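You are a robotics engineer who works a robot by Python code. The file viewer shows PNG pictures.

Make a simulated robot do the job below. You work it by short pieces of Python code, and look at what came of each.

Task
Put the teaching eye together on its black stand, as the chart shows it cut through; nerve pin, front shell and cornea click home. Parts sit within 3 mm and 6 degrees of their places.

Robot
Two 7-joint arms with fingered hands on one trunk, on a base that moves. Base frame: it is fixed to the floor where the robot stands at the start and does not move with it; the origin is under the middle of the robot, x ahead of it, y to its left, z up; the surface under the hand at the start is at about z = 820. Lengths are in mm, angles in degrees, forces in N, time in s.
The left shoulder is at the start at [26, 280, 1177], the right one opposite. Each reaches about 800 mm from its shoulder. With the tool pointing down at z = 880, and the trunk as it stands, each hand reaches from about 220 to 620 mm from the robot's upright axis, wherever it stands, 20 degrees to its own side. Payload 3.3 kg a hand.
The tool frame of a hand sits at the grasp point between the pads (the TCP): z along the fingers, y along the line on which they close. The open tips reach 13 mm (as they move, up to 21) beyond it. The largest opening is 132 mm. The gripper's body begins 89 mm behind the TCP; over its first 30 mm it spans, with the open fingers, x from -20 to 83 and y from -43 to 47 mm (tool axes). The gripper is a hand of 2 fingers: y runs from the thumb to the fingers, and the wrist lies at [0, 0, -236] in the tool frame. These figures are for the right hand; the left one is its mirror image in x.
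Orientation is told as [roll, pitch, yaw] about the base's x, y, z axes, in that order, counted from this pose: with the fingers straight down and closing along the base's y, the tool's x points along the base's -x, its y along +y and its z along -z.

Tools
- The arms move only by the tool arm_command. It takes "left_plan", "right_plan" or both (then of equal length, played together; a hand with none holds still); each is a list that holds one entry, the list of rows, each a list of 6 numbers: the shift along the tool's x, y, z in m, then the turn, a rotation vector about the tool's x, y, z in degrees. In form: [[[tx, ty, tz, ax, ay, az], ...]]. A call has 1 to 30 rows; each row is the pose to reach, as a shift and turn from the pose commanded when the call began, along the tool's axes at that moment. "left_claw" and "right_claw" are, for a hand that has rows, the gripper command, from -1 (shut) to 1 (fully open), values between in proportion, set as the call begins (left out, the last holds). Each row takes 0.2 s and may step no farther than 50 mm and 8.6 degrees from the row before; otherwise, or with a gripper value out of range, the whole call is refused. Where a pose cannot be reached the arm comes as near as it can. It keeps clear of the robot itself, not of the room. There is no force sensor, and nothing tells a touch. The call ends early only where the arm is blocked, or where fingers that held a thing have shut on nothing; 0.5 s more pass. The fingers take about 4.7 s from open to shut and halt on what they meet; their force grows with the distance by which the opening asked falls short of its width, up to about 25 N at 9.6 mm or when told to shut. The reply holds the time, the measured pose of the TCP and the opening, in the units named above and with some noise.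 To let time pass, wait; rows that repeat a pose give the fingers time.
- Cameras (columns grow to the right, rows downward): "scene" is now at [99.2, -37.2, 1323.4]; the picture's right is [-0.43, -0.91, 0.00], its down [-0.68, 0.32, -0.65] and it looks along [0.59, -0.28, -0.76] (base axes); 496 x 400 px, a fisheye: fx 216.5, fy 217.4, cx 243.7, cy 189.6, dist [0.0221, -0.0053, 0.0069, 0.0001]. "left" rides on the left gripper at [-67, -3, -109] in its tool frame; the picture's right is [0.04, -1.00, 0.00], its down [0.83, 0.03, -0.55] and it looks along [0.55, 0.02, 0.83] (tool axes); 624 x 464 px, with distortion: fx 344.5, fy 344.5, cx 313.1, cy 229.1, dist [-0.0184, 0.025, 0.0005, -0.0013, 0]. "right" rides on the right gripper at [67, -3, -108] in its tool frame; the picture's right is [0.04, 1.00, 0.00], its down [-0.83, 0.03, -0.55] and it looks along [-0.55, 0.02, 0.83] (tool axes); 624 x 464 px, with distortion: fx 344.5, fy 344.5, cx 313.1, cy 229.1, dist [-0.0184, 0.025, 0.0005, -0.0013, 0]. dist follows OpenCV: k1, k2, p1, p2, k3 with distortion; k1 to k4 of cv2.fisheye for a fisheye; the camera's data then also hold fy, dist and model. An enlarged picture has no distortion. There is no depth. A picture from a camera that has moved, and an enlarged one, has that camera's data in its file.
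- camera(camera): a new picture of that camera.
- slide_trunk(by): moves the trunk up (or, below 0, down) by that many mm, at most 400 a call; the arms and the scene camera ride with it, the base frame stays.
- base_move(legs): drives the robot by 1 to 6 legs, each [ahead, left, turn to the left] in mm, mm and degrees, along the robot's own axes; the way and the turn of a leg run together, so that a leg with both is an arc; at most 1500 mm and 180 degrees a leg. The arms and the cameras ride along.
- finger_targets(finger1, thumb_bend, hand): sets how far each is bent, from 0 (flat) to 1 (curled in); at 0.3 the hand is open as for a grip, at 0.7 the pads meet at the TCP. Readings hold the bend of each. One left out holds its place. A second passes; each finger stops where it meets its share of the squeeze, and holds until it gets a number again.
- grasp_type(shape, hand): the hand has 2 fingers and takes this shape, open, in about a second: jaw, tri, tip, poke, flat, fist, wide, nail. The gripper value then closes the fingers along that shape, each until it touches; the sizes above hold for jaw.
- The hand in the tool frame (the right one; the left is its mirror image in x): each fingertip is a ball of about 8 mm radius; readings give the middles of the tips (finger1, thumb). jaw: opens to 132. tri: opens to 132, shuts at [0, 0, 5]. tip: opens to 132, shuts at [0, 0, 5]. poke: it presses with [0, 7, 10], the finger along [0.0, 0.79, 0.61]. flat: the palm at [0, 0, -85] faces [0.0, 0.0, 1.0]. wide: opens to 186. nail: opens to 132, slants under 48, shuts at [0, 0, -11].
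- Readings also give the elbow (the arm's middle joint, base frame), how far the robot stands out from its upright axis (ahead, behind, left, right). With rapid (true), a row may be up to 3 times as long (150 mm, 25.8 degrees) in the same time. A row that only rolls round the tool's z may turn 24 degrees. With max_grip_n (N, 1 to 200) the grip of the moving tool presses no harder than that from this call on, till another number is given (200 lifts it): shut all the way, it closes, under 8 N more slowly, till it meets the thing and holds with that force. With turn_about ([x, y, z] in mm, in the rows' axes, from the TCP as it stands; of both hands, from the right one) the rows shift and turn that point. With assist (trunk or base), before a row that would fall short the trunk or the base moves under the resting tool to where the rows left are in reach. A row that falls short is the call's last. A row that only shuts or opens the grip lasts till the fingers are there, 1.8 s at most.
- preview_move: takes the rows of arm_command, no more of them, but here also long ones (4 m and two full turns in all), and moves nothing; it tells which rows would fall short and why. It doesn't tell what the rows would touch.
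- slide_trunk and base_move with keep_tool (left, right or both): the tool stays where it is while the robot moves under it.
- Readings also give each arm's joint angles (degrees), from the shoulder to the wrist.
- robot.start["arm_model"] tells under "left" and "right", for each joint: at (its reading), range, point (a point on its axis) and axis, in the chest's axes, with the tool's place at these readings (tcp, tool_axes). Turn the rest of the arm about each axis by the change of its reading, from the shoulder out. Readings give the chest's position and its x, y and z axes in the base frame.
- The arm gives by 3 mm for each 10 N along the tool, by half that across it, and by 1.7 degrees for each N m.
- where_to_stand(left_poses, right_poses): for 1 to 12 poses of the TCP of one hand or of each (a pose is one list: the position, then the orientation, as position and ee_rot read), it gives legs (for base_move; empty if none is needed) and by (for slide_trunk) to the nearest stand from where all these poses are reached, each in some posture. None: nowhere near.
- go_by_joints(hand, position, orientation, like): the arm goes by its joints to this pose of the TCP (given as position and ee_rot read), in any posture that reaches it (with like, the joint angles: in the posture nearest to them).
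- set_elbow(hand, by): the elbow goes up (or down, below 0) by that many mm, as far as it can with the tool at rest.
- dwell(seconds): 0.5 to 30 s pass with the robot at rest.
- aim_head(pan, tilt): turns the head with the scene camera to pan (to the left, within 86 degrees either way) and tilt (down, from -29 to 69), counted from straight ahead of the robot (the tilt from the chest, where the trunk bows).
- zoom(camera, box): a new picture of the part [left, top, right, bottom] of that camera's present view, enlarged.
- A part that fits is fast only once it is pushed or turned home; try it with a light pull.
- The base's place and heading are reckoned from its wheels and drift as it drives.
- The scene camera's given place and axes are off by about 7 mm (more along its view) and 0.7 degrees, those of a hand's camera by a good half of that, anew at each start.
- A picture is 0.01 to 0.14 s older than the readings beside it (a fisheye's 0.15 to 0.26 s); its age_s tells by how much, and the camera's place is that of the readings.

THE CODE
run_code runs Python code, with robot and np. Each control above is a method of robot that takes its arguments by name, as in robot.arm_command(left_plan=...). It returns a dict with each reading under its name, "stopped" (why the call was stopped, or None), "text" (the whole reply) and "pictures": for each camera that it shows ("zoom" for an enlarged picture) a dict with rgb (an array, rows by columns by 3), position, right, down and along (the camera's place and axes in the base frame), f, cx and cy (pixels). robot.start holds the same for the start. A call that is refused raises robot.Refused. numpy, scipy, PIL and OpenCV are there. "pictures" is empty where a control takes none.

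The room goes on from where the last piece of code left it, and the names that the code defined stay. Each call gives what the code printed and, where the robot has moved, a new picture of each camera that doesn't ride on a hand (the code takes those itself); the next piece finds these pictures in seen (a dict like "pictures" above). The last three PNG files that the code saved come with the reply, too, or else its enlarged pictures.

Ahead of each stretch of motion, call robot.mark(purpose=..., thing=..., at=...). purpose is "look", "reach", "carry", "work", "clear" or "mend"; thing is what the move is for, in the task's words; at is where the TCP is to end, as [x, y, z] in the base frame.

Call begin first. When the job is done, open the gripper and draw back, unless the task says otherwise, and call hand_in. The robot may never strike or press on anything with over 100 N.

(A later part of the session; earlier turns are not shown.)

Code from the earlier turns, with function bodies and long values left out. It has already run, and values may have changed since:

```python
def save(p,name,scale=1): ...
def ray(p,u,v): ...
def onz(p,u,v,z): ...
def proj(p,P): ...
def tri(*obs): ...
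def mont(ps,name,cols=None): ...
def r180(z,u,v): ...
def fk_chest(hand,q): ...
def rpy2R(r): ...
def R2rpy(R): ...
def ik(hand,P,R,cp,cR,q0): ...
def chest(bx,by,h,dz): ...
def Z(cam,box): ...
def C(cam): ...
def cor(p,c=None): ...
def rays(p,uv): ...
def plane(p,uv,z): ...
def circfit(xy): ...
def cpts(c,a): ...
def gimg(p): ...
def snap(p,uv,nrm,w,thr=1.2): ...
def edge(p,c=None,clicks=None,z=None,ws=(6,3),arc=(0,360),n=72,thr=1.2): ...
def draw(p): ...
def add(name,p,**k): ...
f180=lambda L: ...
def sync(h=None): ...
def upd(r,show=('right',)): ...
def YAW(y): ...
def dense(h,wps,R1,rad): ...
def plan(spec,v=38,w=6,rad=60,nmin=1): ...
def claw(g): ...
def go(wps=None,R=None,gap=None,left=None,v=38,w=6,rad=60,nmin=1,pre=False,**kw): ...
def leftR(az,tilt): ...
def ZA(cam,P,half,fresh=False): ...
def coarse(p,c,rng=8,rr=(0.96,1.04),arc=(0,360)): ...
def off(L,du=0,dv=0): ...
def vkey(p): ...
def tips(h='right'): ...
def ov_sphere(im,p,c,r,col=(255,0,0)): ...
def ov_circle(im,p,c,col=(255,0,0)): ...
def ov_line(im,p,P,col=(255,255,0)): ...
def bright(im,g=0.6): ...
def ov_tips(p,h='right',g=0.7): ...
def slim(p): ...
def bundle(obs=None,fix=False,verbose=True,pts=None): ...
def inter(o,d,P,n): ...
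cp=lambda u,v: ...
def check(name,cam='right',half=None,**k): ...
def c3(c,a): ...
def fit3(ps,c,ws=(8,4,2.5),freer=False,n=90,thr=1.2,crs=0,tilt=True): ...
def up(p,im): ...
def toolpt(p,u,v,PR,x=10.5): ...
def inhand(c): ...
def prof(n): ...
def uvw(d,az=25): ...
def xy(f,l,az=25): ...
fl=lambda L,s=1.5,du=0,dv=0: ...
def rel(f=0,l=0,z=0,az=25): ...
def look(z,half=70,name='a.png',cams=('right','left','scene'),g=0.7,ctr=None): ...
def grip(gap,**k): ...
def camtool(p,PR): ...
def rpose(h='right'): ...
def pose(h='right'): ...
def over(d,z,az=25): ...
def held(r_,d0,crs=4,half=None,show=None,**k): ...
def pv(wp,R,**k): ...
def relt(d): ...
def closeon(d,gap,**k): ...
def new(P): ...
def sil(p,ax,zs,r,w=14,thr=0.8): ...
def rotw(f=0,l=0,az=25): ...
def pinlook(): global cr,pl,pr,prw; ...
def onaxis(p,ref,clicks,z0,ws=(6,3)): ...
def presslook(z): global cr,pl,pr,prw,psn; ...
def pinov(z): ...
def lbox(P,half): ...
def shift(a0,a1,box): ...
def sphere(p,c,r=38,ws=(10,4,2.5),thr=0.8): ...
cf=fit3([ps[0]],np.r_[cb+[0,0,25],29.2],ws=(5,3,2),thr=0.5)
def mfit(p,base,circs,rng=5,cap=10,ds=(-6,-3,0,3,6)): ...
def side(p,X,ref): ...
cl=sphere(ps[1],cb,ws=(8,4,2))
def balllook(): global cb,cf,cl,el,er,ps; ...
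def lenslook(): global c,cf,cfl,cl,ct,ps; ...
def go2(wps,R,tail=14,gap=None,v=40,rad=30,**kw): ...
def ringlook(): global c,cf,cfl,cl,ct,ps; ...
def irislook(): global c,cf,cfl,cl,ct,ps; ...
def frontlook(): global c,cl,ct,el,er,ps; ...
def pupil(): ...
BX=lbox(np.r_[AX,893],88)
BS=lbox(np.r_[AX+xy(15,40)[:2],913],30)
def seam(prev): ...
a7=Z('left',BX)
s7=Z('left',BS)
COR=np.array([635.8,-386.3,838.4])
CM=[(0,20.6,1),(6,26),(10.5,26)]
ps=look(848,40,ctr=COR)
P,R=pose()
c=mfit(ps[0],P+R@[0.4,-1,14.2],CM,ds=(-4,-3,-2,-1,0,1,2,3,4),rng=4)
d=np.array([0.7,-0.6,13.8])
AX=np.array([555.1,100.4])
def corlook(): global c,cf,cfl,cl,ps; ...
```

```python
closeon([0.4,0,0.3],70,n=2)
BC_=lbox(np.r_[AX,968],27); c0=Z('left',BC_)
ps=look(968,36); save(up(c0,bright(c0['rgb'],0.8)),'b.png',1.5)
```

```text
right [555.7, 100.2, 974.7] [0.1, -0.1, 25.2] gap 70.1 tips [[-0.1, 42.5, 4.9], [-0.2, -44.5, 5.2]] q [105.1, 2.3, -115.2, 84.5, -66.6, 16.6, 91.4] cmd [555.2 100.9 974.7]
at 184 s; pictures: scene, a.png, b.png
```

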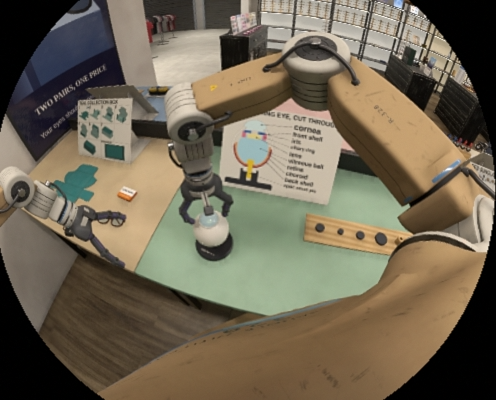

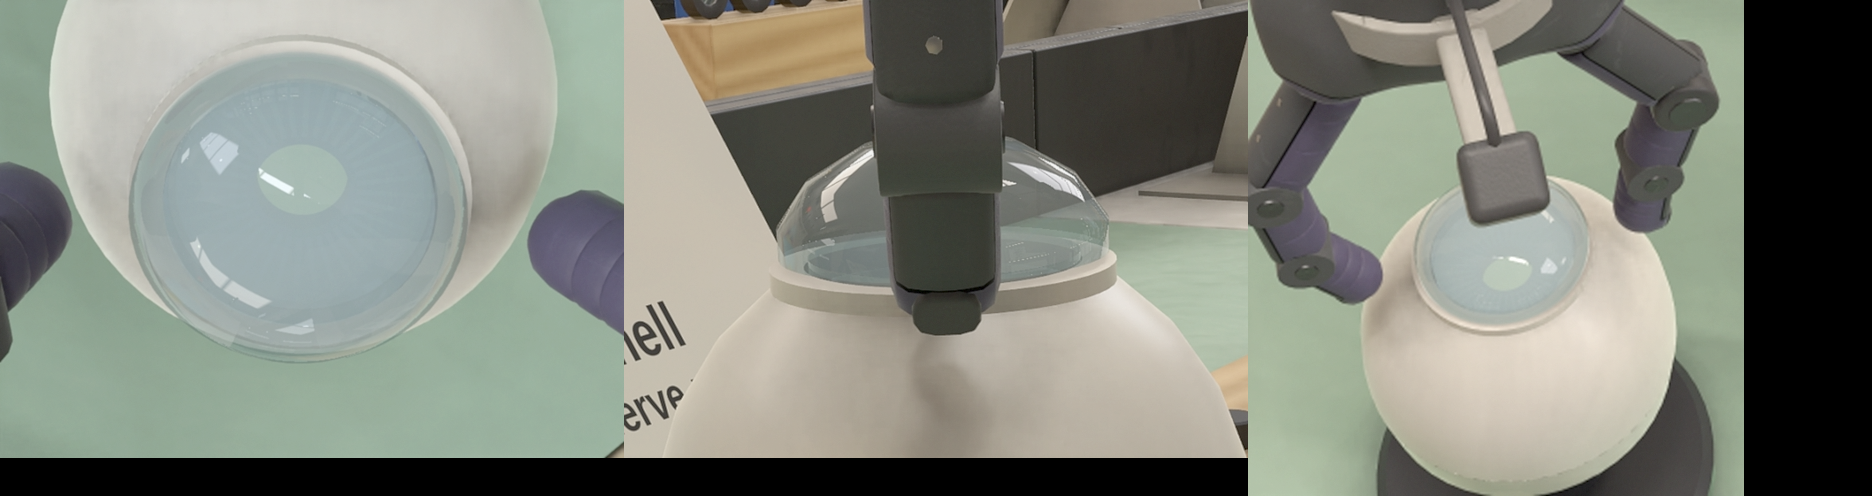

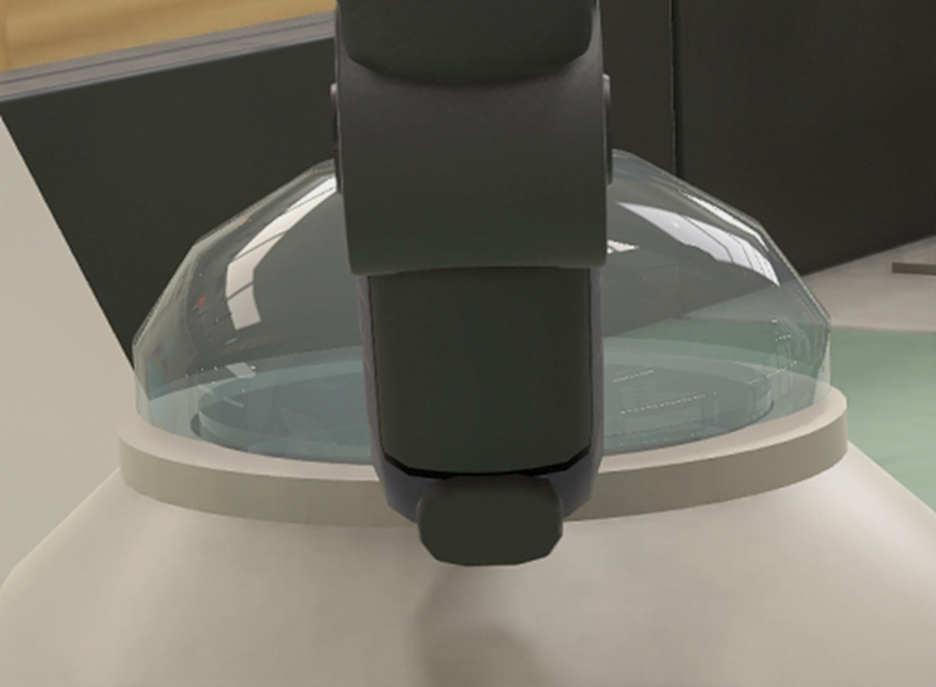

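```python
robot.mark(purpose='work',thing='cornea',at=[float(x) for x in over([0,56],994)])
r=go2([rel(0,-3,32),over([0,56],1013),over([0,56],1001.5)],YAW(25),tail=4,v=14,rad=12,gap=96,max_grip_n=200)
def presslook2():
    global ps,cf
    ps=look(975,40)
    cf=mfit(ps[0],np.r_[AX,964.5],[(0,21.75),(0,27.5),(-3.3,27.5,1)],ds=(-3,-2,-1,0,1,2,3),rng=3.5); t=tips()[0]; print('tip rel',uvw(t[:2]-cf[:2]),t[2]-cf[2])
presslook2()
BC_=lbox(np.r_[AX,974],27); c1=Z('left',BC_); save(up(c1,bright(c1['rgb'],0.8)),'b.png',1.5)
```

```text
right [578.1, 48.7, 1002.0] [0.0, -0.1, 25.4] gap 93.7 tips [[-0.1, 55.0, 5.2], [0.5, -56.9, 4.8]] q [109.6, 13.5, -114.5, 96.4, -68.2, 16.0, 91.0] cmd [ 578.8   49.6 1001.5]
tip rel [-0.1 -0.2] 31.735364532019275
at 187 s; pictures: scene, a.png, b.png
```

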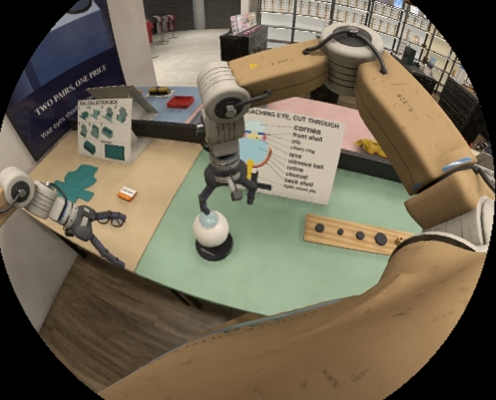

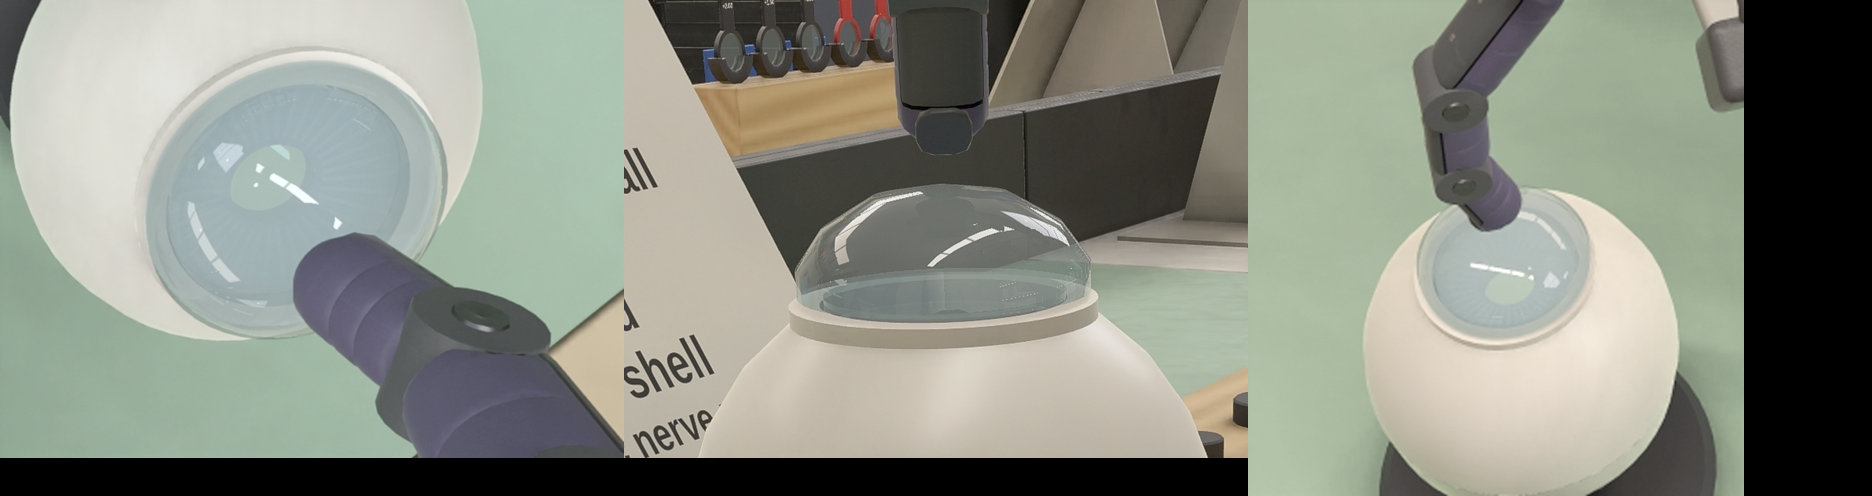

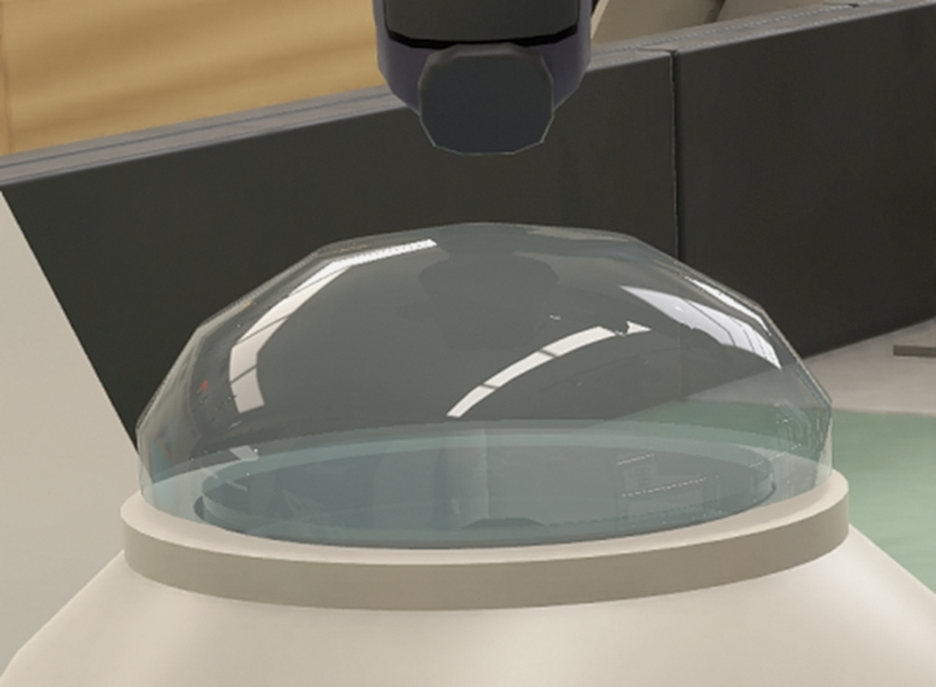

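```python
r=go([rel(0.5,-0.8,-18.5)],v=3)
c2=Z('left',BC_); presslook2()
mont([up(p,bright(p['rgb'],0.8)) for p in (c1,c2)],'b.png')
def cshift(c): print('cornea',shift(c1,c,(85,190,180,290)),shift(c1,c,(470,170,565,270)),'collar',shift(c1,c,(40,352,200,450)),shift(c1,c,(450,335,620,440)),'bg',shift(c1,c,(20,20,200,130)))
cshift(c2)
```

```text
right [579.4, 50.1, 990.6] [2.5, -0.3, 25.2] gap 99.5 tips [[-0.5, 60.0, 3.7], [0.5, -56.9, 4.8]] q [107.7, 15.5, -114.4, 97.0, -65.9, 13.7, 90.1] cmd [579.6  49.1 983. ]
tip rel [0.1 0.9] 26.31388251097553
cornea [-15.7  12.4] [-15.   11.7] collar [-9.6 18.9] [-13.2  12.9] bg [-2.4 -0.2]
at 189 s; pictures: scene, a.png, b.png
```

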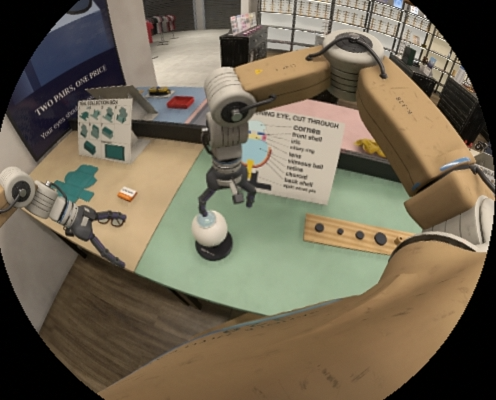

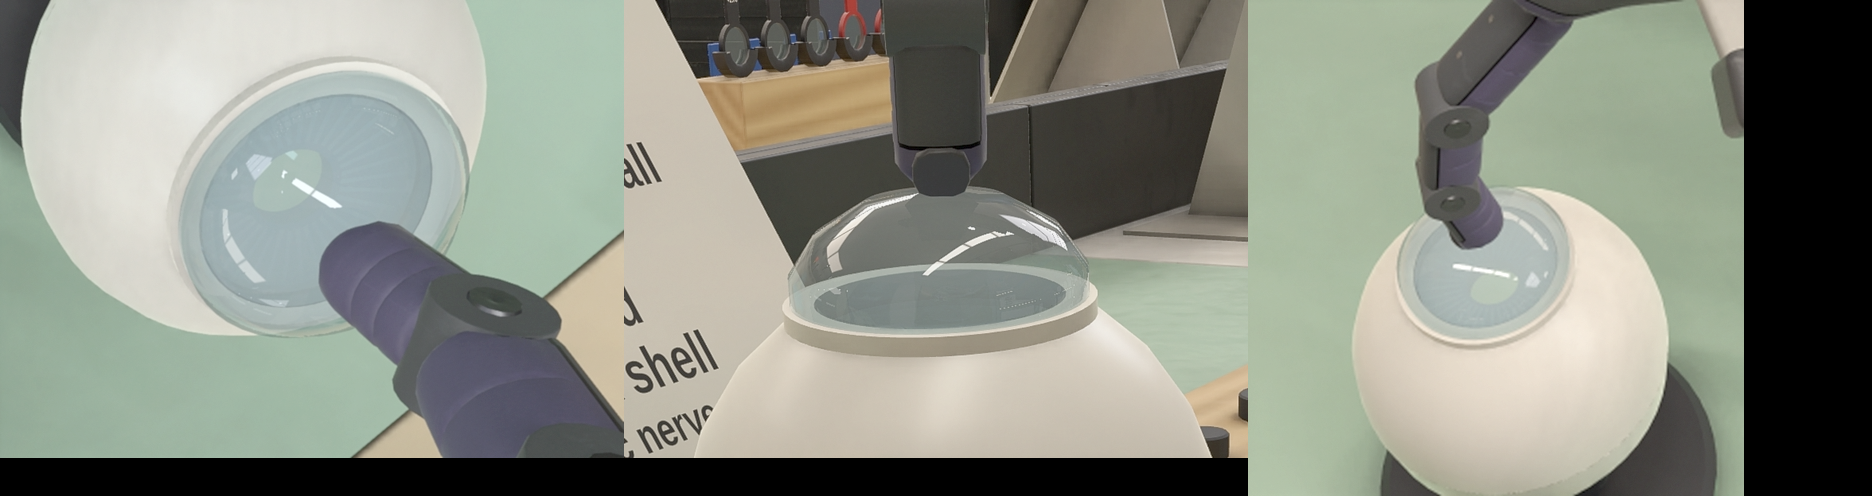

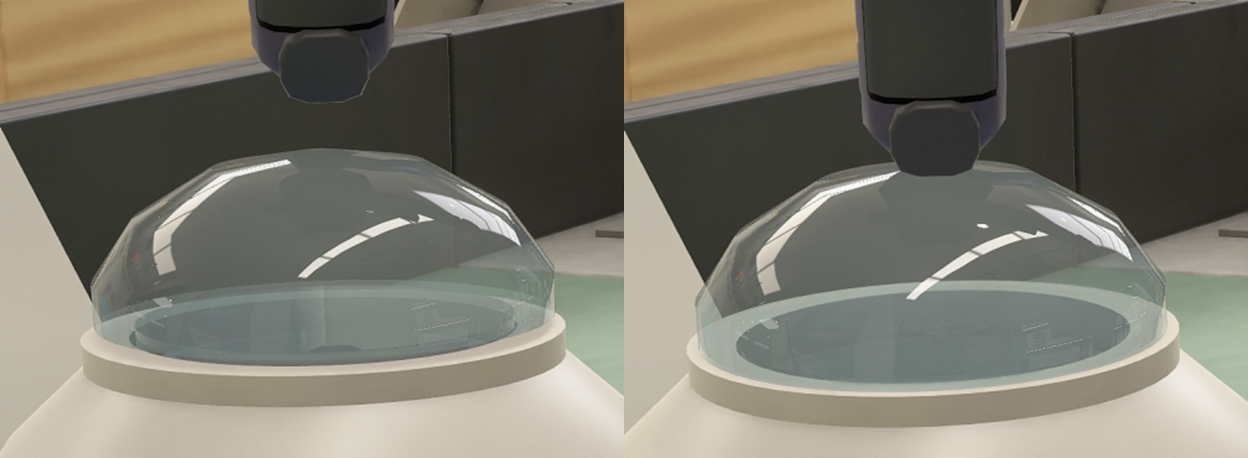

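```python
a8=Z('left',BX); s8=Z('left',BS)
print('stand',shift(a7,a8,(350,350,470,430)),shift(a7,a8,(165,340,260,440)),'bg',shift(a7,a8,(520,10,600,60)))
k=fit3([ps[0]],np.r_[cf,27.5],ws=(5,3,2)); k=fit3([ps[0]],np.r_[cf,21.75],ws=(5,3,2),thr=0.5)
mont([up(p,bright(p['rgb'],0.8)) for p in (a7,a8,s7,s8)],'b.png',2)
```

```text
stand [-0.9  0.6] [-0.9  0.9] bg [-0.2 -0.3]
fit [554.2 105.1 963.   27.5   0.4  -1.5] [('right', 61, 0.3)]
fit [553.9 104.5 965.4  21.8  -3.   -0.6] [('right', 79, 0.08)]
at 189 s; pictures: b.png
```

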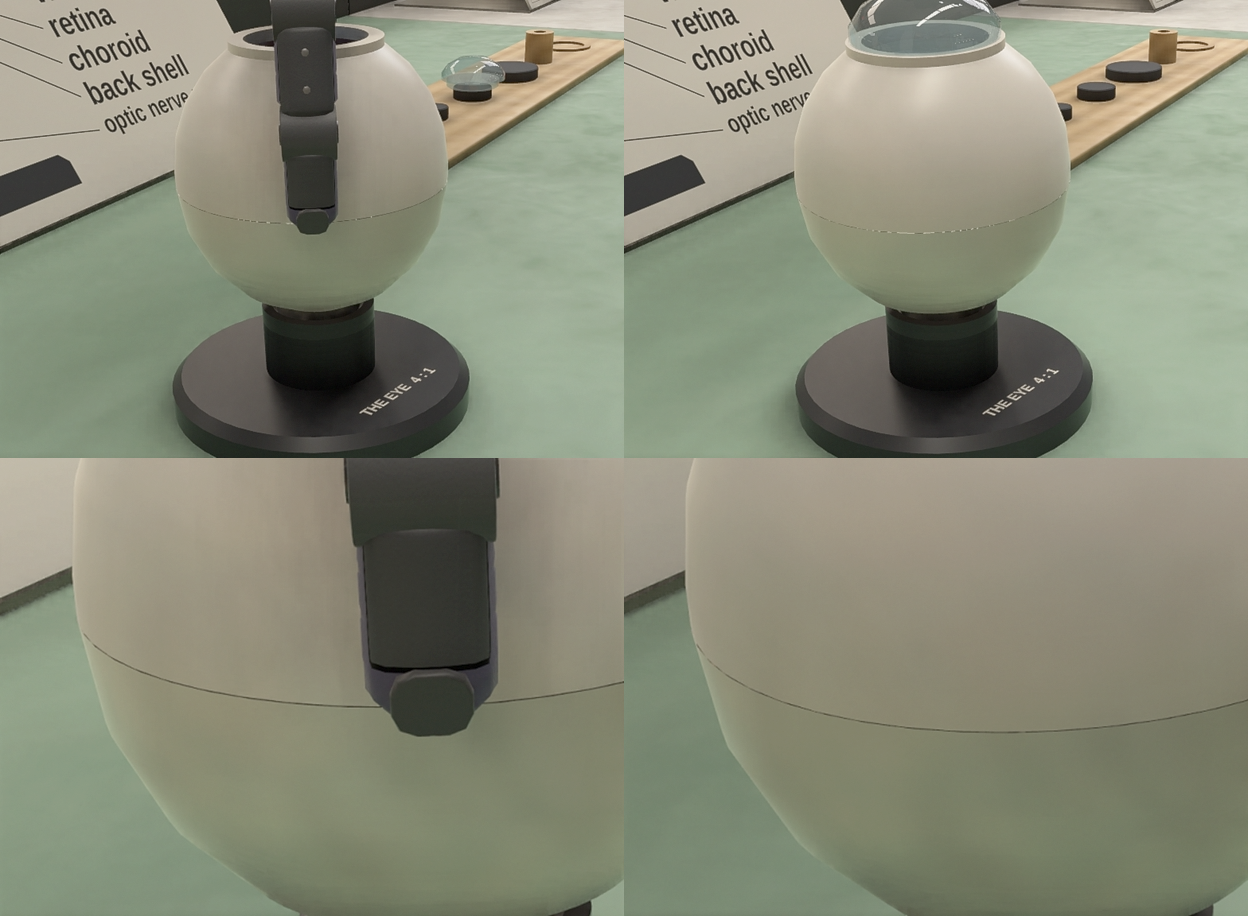

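```python
r=go([rel(0,-1,19)],v=4)
c3=Z('left',BC_); a9=Z('left',BX); s9=Z('left',BS); presslook2(); cshift(c3)
print('seam',shift(s7,s9,(60,150,300,270)),'stand',shift(a7,a9,(350,350,470,430)))
mont([up(p,bright(p['rgb'],0.8)) for p in (c1,c3,a7,a9)],'b.png',2)
```

```text
right [578.3, 46.0, 1002.0] [0.1, 0.0, 25.2] gap 94.5 tips [[0.3, 55.5, 5.7], [0.5, -56.9, 4.8]] q [109.4, 14.0, -114.0, 96.6, -68.7, 15.8, 90.7] cmd [ 580.    48.2 1002. ]
tip rel [-0.2 -1.8] 32.033201924348305
cornea [-0.8 12.6] [-4.8 11.3] collar [-0.2  2.7] [0.1 2.4] bg [1.4 0.3]
seam [1.5 2.8] stand [0.1 0.7]
at 190 s; pictures: scene, a.png, b.png
```

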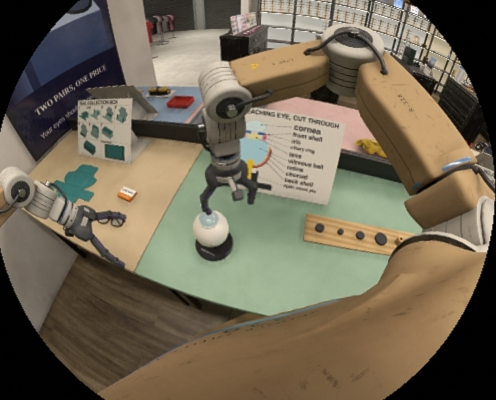

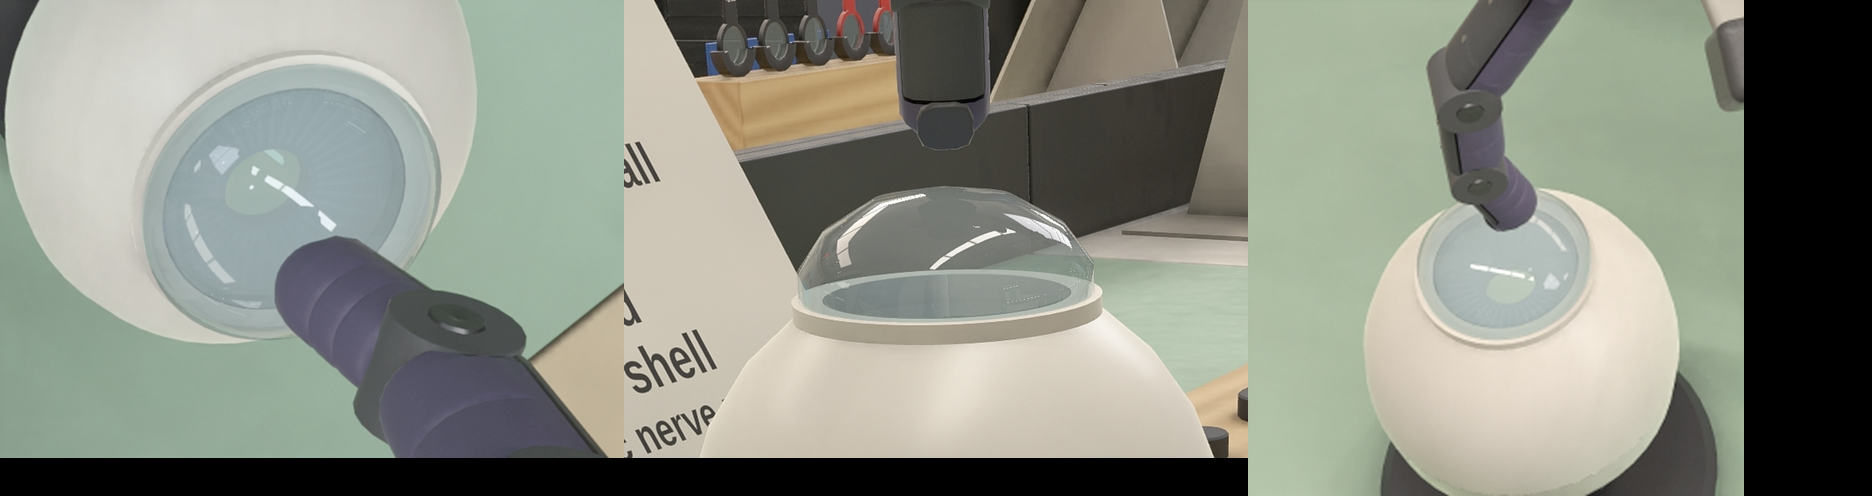

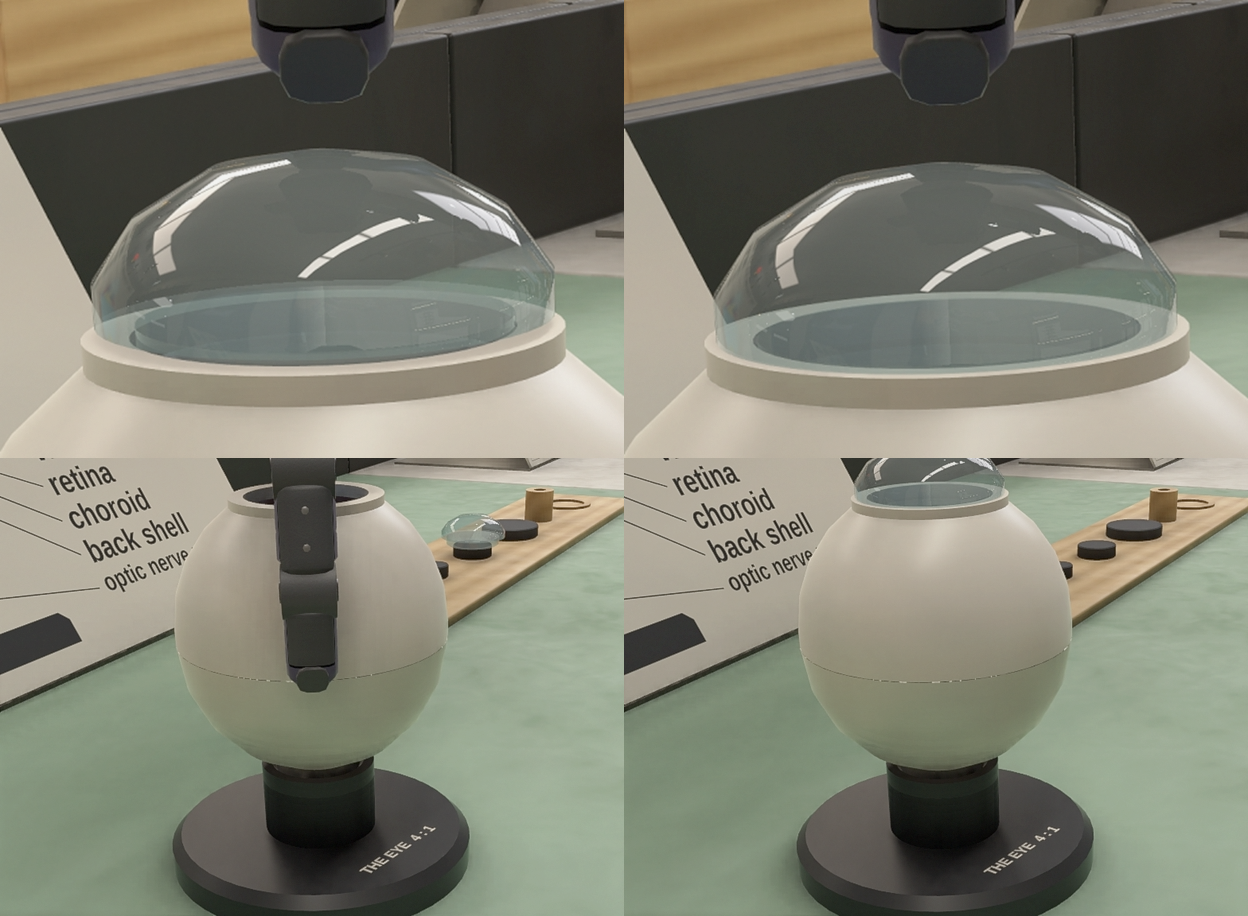

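```python
robot.mark(purpose='work',thing='nerve pin',at=[float(x) for x in over([0,-2],909)])
r=go2([over([0,-2],1000),over([0,-2],909)],YAW(25),tail=8,v=20,rad=15,gap=120,max_grip_n=8)
ps=look(935,70)
cf=mfit(ps[0],np.r_[AX,964.5],[(0,21.75),(0,27.5),(-3.3,27.5,1)],ds=(-3,-2,-1,0,1,2,3),rng=3.5); print(inhand(cf))
save(draw(ps[0]),'b.png')
```

```text
right [554.0, 101.8, 909.4] [0.1, 0.0, 25.2] gap 120.0 tips [[-0.5, 66.2, 5.8], [0.5, -68.1, 4.4]] q [96.7, -0.1, -119.7, 79.1, -61.6, 11.3, 89.4] cmd [554.3 102.2 909. ]
[  0.5  -2.8 -54.3]
at 194 s; pictures: scene, a.png, b.png
```

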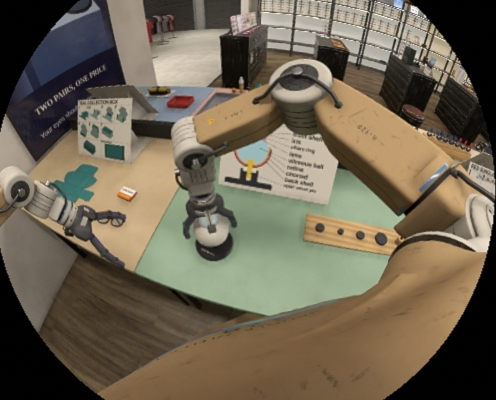

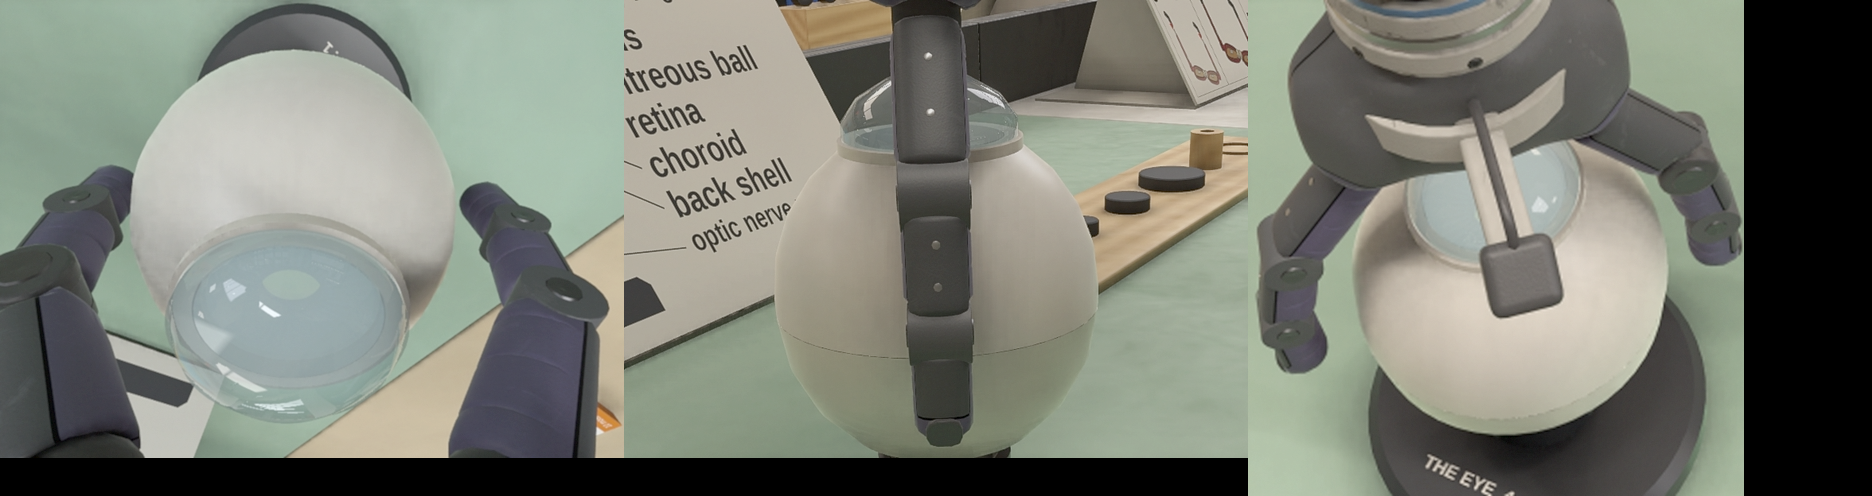

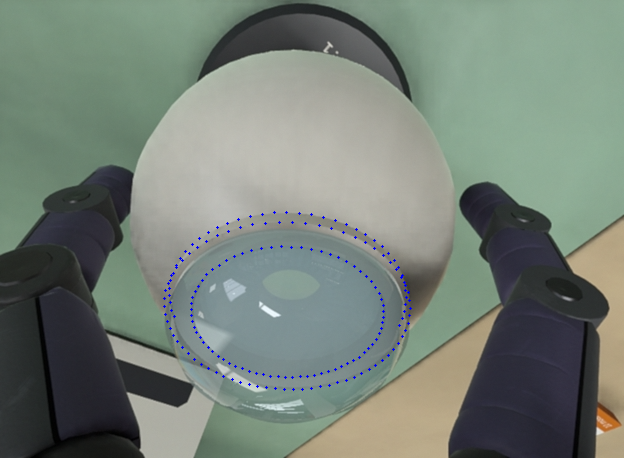

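```python
closeon([0.3,-0.3,0],89,n=6)
g0=Z('left',BX); t0=Z('left',BS); BF=lbox(np.r_[AX,852],36); f0=Z('left',BF)
r=go([rel(z=5.2)],v=1.1)
g1=Z('left',BX); t1=Z('left',BS); f1=Z('left',BF)
print('px/mm',t0['f']/np.linalg.norm(t0['position']-np.r_[AX+xy(15,40)[:2],913]))
print('finger',shift(t0,t1,(350,130,500,340)),'seam',shift(t0,t1,(60,150,300,270)),'stand',shift(f0,f1,(400,330,620,450)),shift(g0,g1,(165,340,260,440)),'bg',shift(g0,g1,(520,10,600,60)))
mont([up(p,bright(p['rgb'],0.7)) for p in (g0,t0,f0,g1,t1,f1)],'b.png',3)
```

```text
right [553.9, 102.4, 909.1] [0.1, 0.0, 25.2] gap 90.1 tips [[-0.3, 51.9, 5.0], [0.2, -57.8, 3.6]] q [96.7, 0.1, -119.6, 79.4, -61.5, 11.1, 89.5] cmd [554.1 101.8 909. ]
right [552.9, 102.0, 912.2] [0.1, 0.0, 25.2] gap 90.3 tips [[0.0, 50.1, 4.8], [0.3, -58.8, 5.2]] q [97.2, 0.2, -119.2, 79.9, -62.1, 11.3, 89.8] cmd [554.1 101.8 914.2]
px/mm 7.776254706891734
finger [  1.2 -37.5] seam [ 1.7 -5.9] stand [ 0.6 -0.1] [ 0.2 -0.1] bg [ 0.2 -0.1]
at 198 s; pictures: scene, b.png
```

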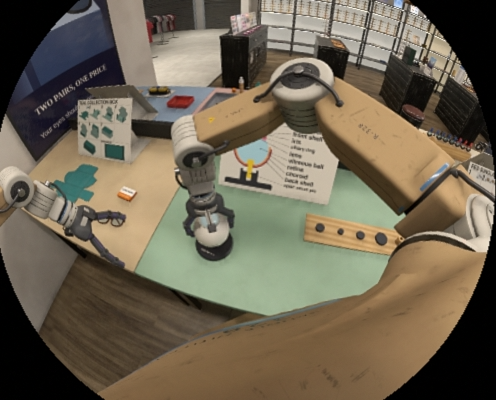

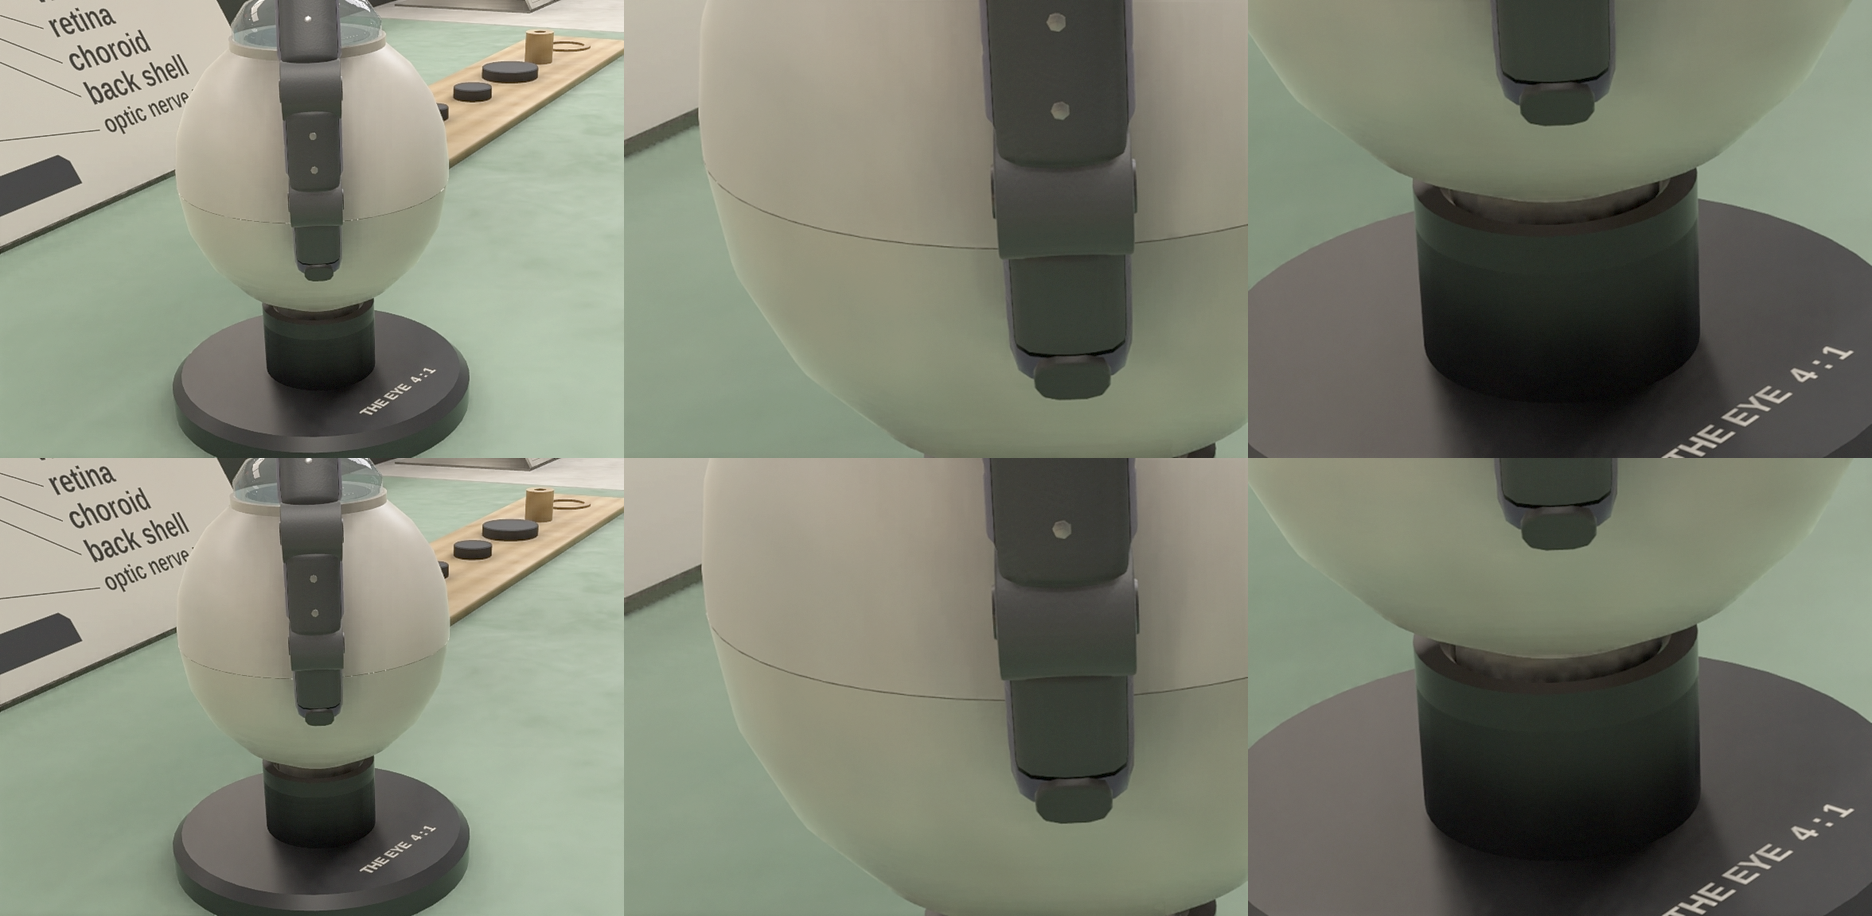

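```python
r=go([rel(z=3)],v=1.1)
g2=Z('left',BX); t2=Z('left',BS); f2=Z('left',BF)
print('finger',shift(t1,t2,(350,130,500,340)),'seam',shift(t0,t2,(60,150,300,270)),'stand',shift(f0,f2,(400,330,620,450)),shift(g0,g2,(165,340,260,440)),'bg',shift(g0,g2,(520,10,600,60)))
mont([up(p,bright(p['rgb'],0.7)) for p in (g1,t1,f1,g2,t2,f2)],'b.png',3)
```

```text
right [553.2, 100.9, 914.5] [0.1, 0.0, 25.2] gap 90.3 tips [[0.0, 50.1, 4.8], [0.3, -58.8, 5.2]] q [97.5, 0.4, -119.0, 80.2, -62.2, 11.4, 89.8] cmd [554.1 101.8 917.2]
finger [ -3.8 -15.6] seam [ -1.3 -11.4] stand [0.7 0.3] [0.2 0.1] bg [ 0.1 -0.1]
at 199 s; pictures: scene, b.png
```

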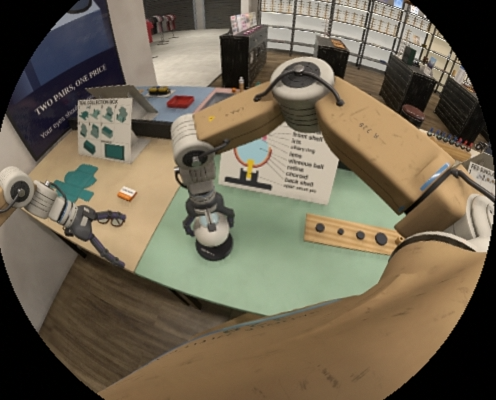

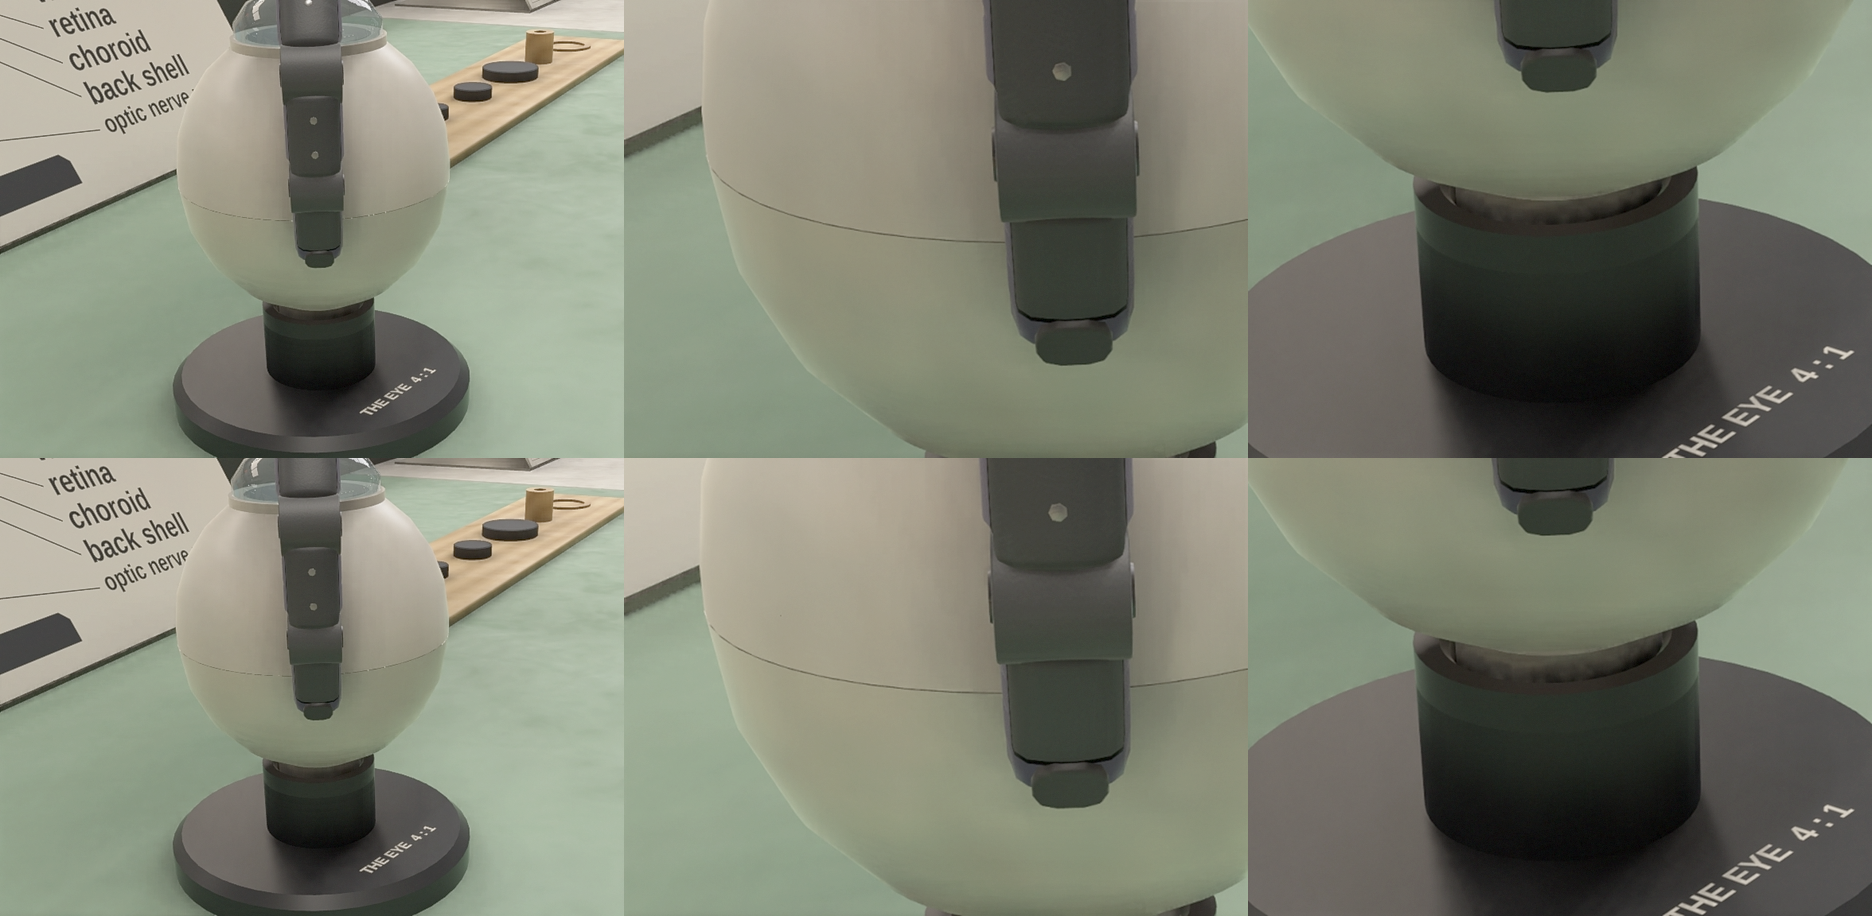

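```python
r=go([rel(z=2.2)],v=1.0)
g3=Z('left',BX); t3=Z('left',BS); f3=Z('left',BF)
print('finger',shift(t2,t3,(350,130,500,340)),'seam',shift(t0,t3,(60,150,300,270)),'stand',shift(f0,f3,(400,330,620,450)),shift(g0,g3,(165,340,260,440)),'bg',shift(g0,g3,(520,10,600,60)))
mont([up(p,bright(p['rgb'],0.7)) for p in (g2,t2,f2,g3,t3,f3)],'b.png',3)
```

```text
right [552.7, 102.4, 918.0] [0.0, 0.0, 25.2] gap 90.6 tips [[0.5, 51.7, 5.0], [0.3, -58.8, 5.2]] q [97.8, 0.5, -118.8, 80.5, -62.5, 11.5, 90.0] cmd [554.1 101.8 919.4]
finger [  1.4 -18.6] seam [  1.5 -18.1] stand [0.7 0.2] [0.1 0. ] bg [ 0.  -0.1]
at 200 s; pictures: scene, b.png
```

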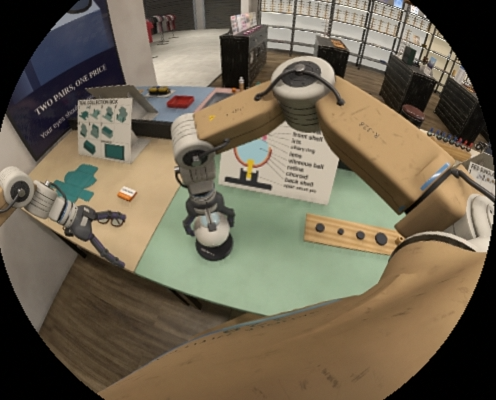

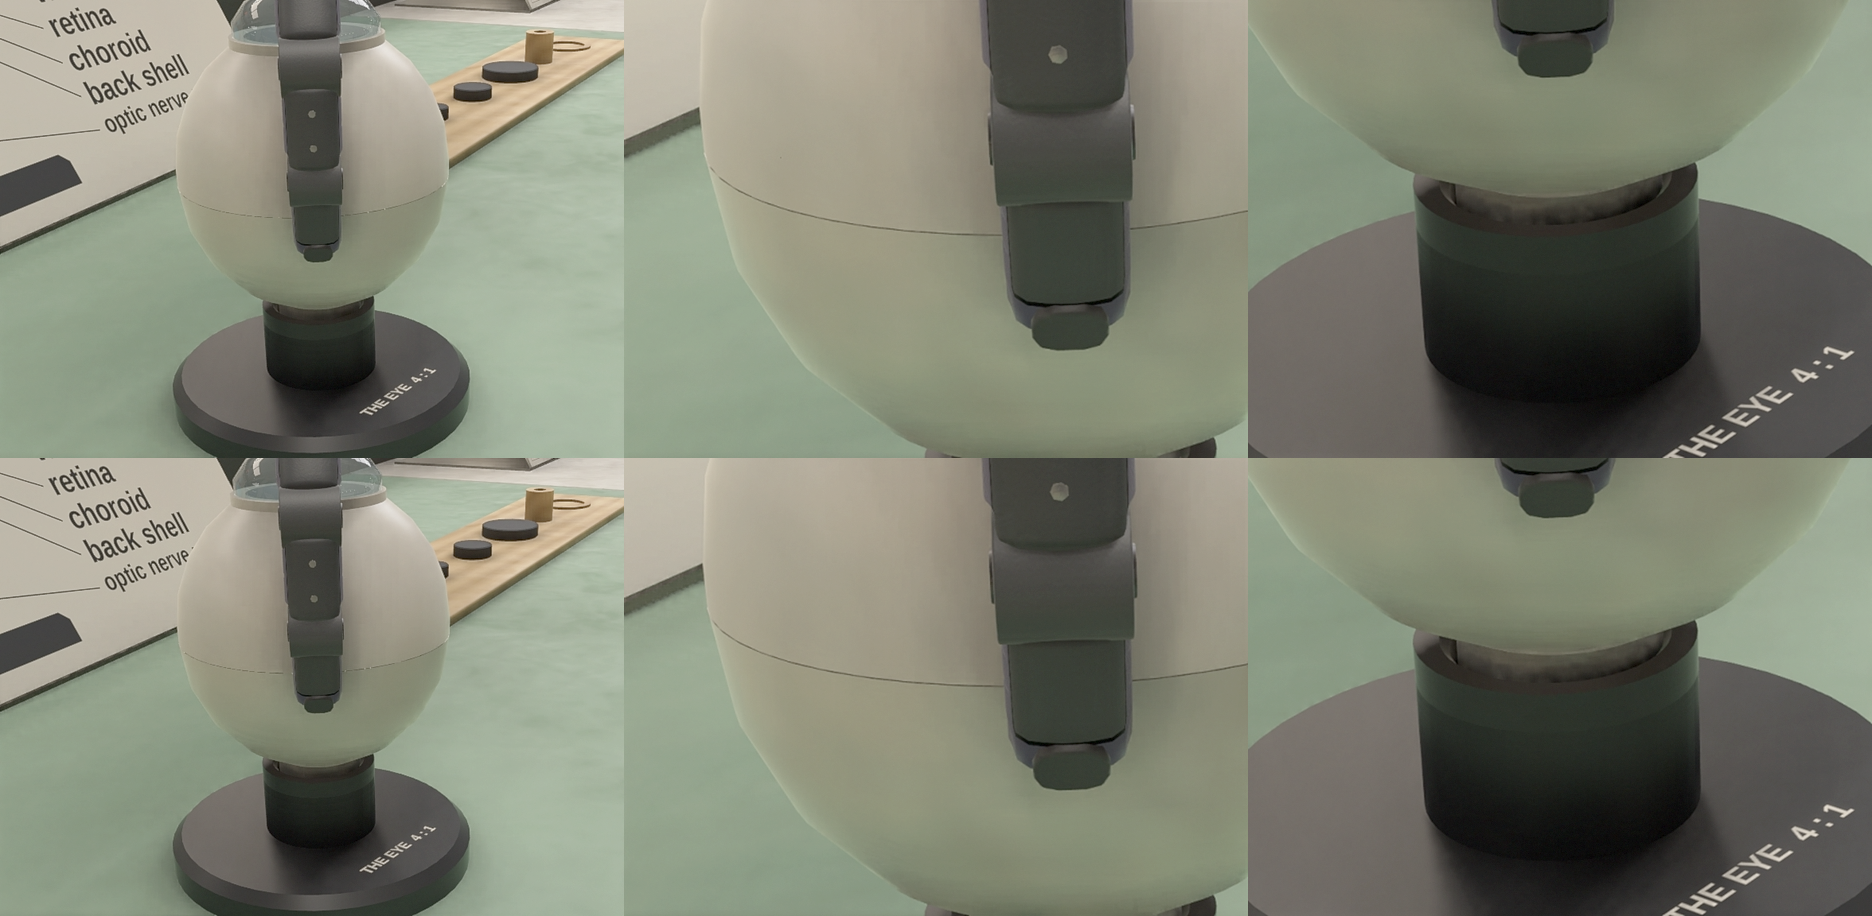

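```python
closeon([0,0,2.5],106,n=3)
r=go([rel(0,-0.8,-9.5)],nmin=3)
closeon([0,0,0],76,n=2,max_grip_n=13)
g0=Z('left',BX); t0=Z('left',BS); f0=Z('left',BF)
print('vs free: seam',shift(s9,t0,(60,150,300,270)),'stand',shift(a9,g0,(165,340,260,440)))
mont([up(p,bright(p['rgb'],0.7)) for p in (g0,t0,f0)],'b.png',3)
```

```text
right [553.4, 101.4, 917.0] [0.1, 0.0, 25.2] gap 107.1 tips [[0.0, 61.8, 5.1], [0.2, -61.5, 4.0]] q [97.6, 0.4, -118.9, 80.2, -62.4, 11.5, 89.8] cmd [554.1 101.8 916.9]
right [554.0, 100.6, 907.0] [0.0, 0.0, 25.2] gap 107.0 tips [[0.4, 60.3, 4.9], [0.2, -61.5, 4.0]] q [96.4, 0.3, -119.4, 79.6, -61.8, 10.7, 89.4] cmd [554.4 101.1 907.4]
right [553.8, 100.8, 907.1] [0.0, 0.0, 25.2] gap 90.4 tips [[0.4, 51.7, 4.4], [-0.1, -54.0, 4.8]] q [96.4, 0.3, -119.4, 79.6, -61.8, 10.7, 89.4] cmd [554.4 101.1 907.4]
vs free: seam [ 3.4 -3.6] stand [-0.  -1.1]
at 203 s; pictures: scene, b.png
```

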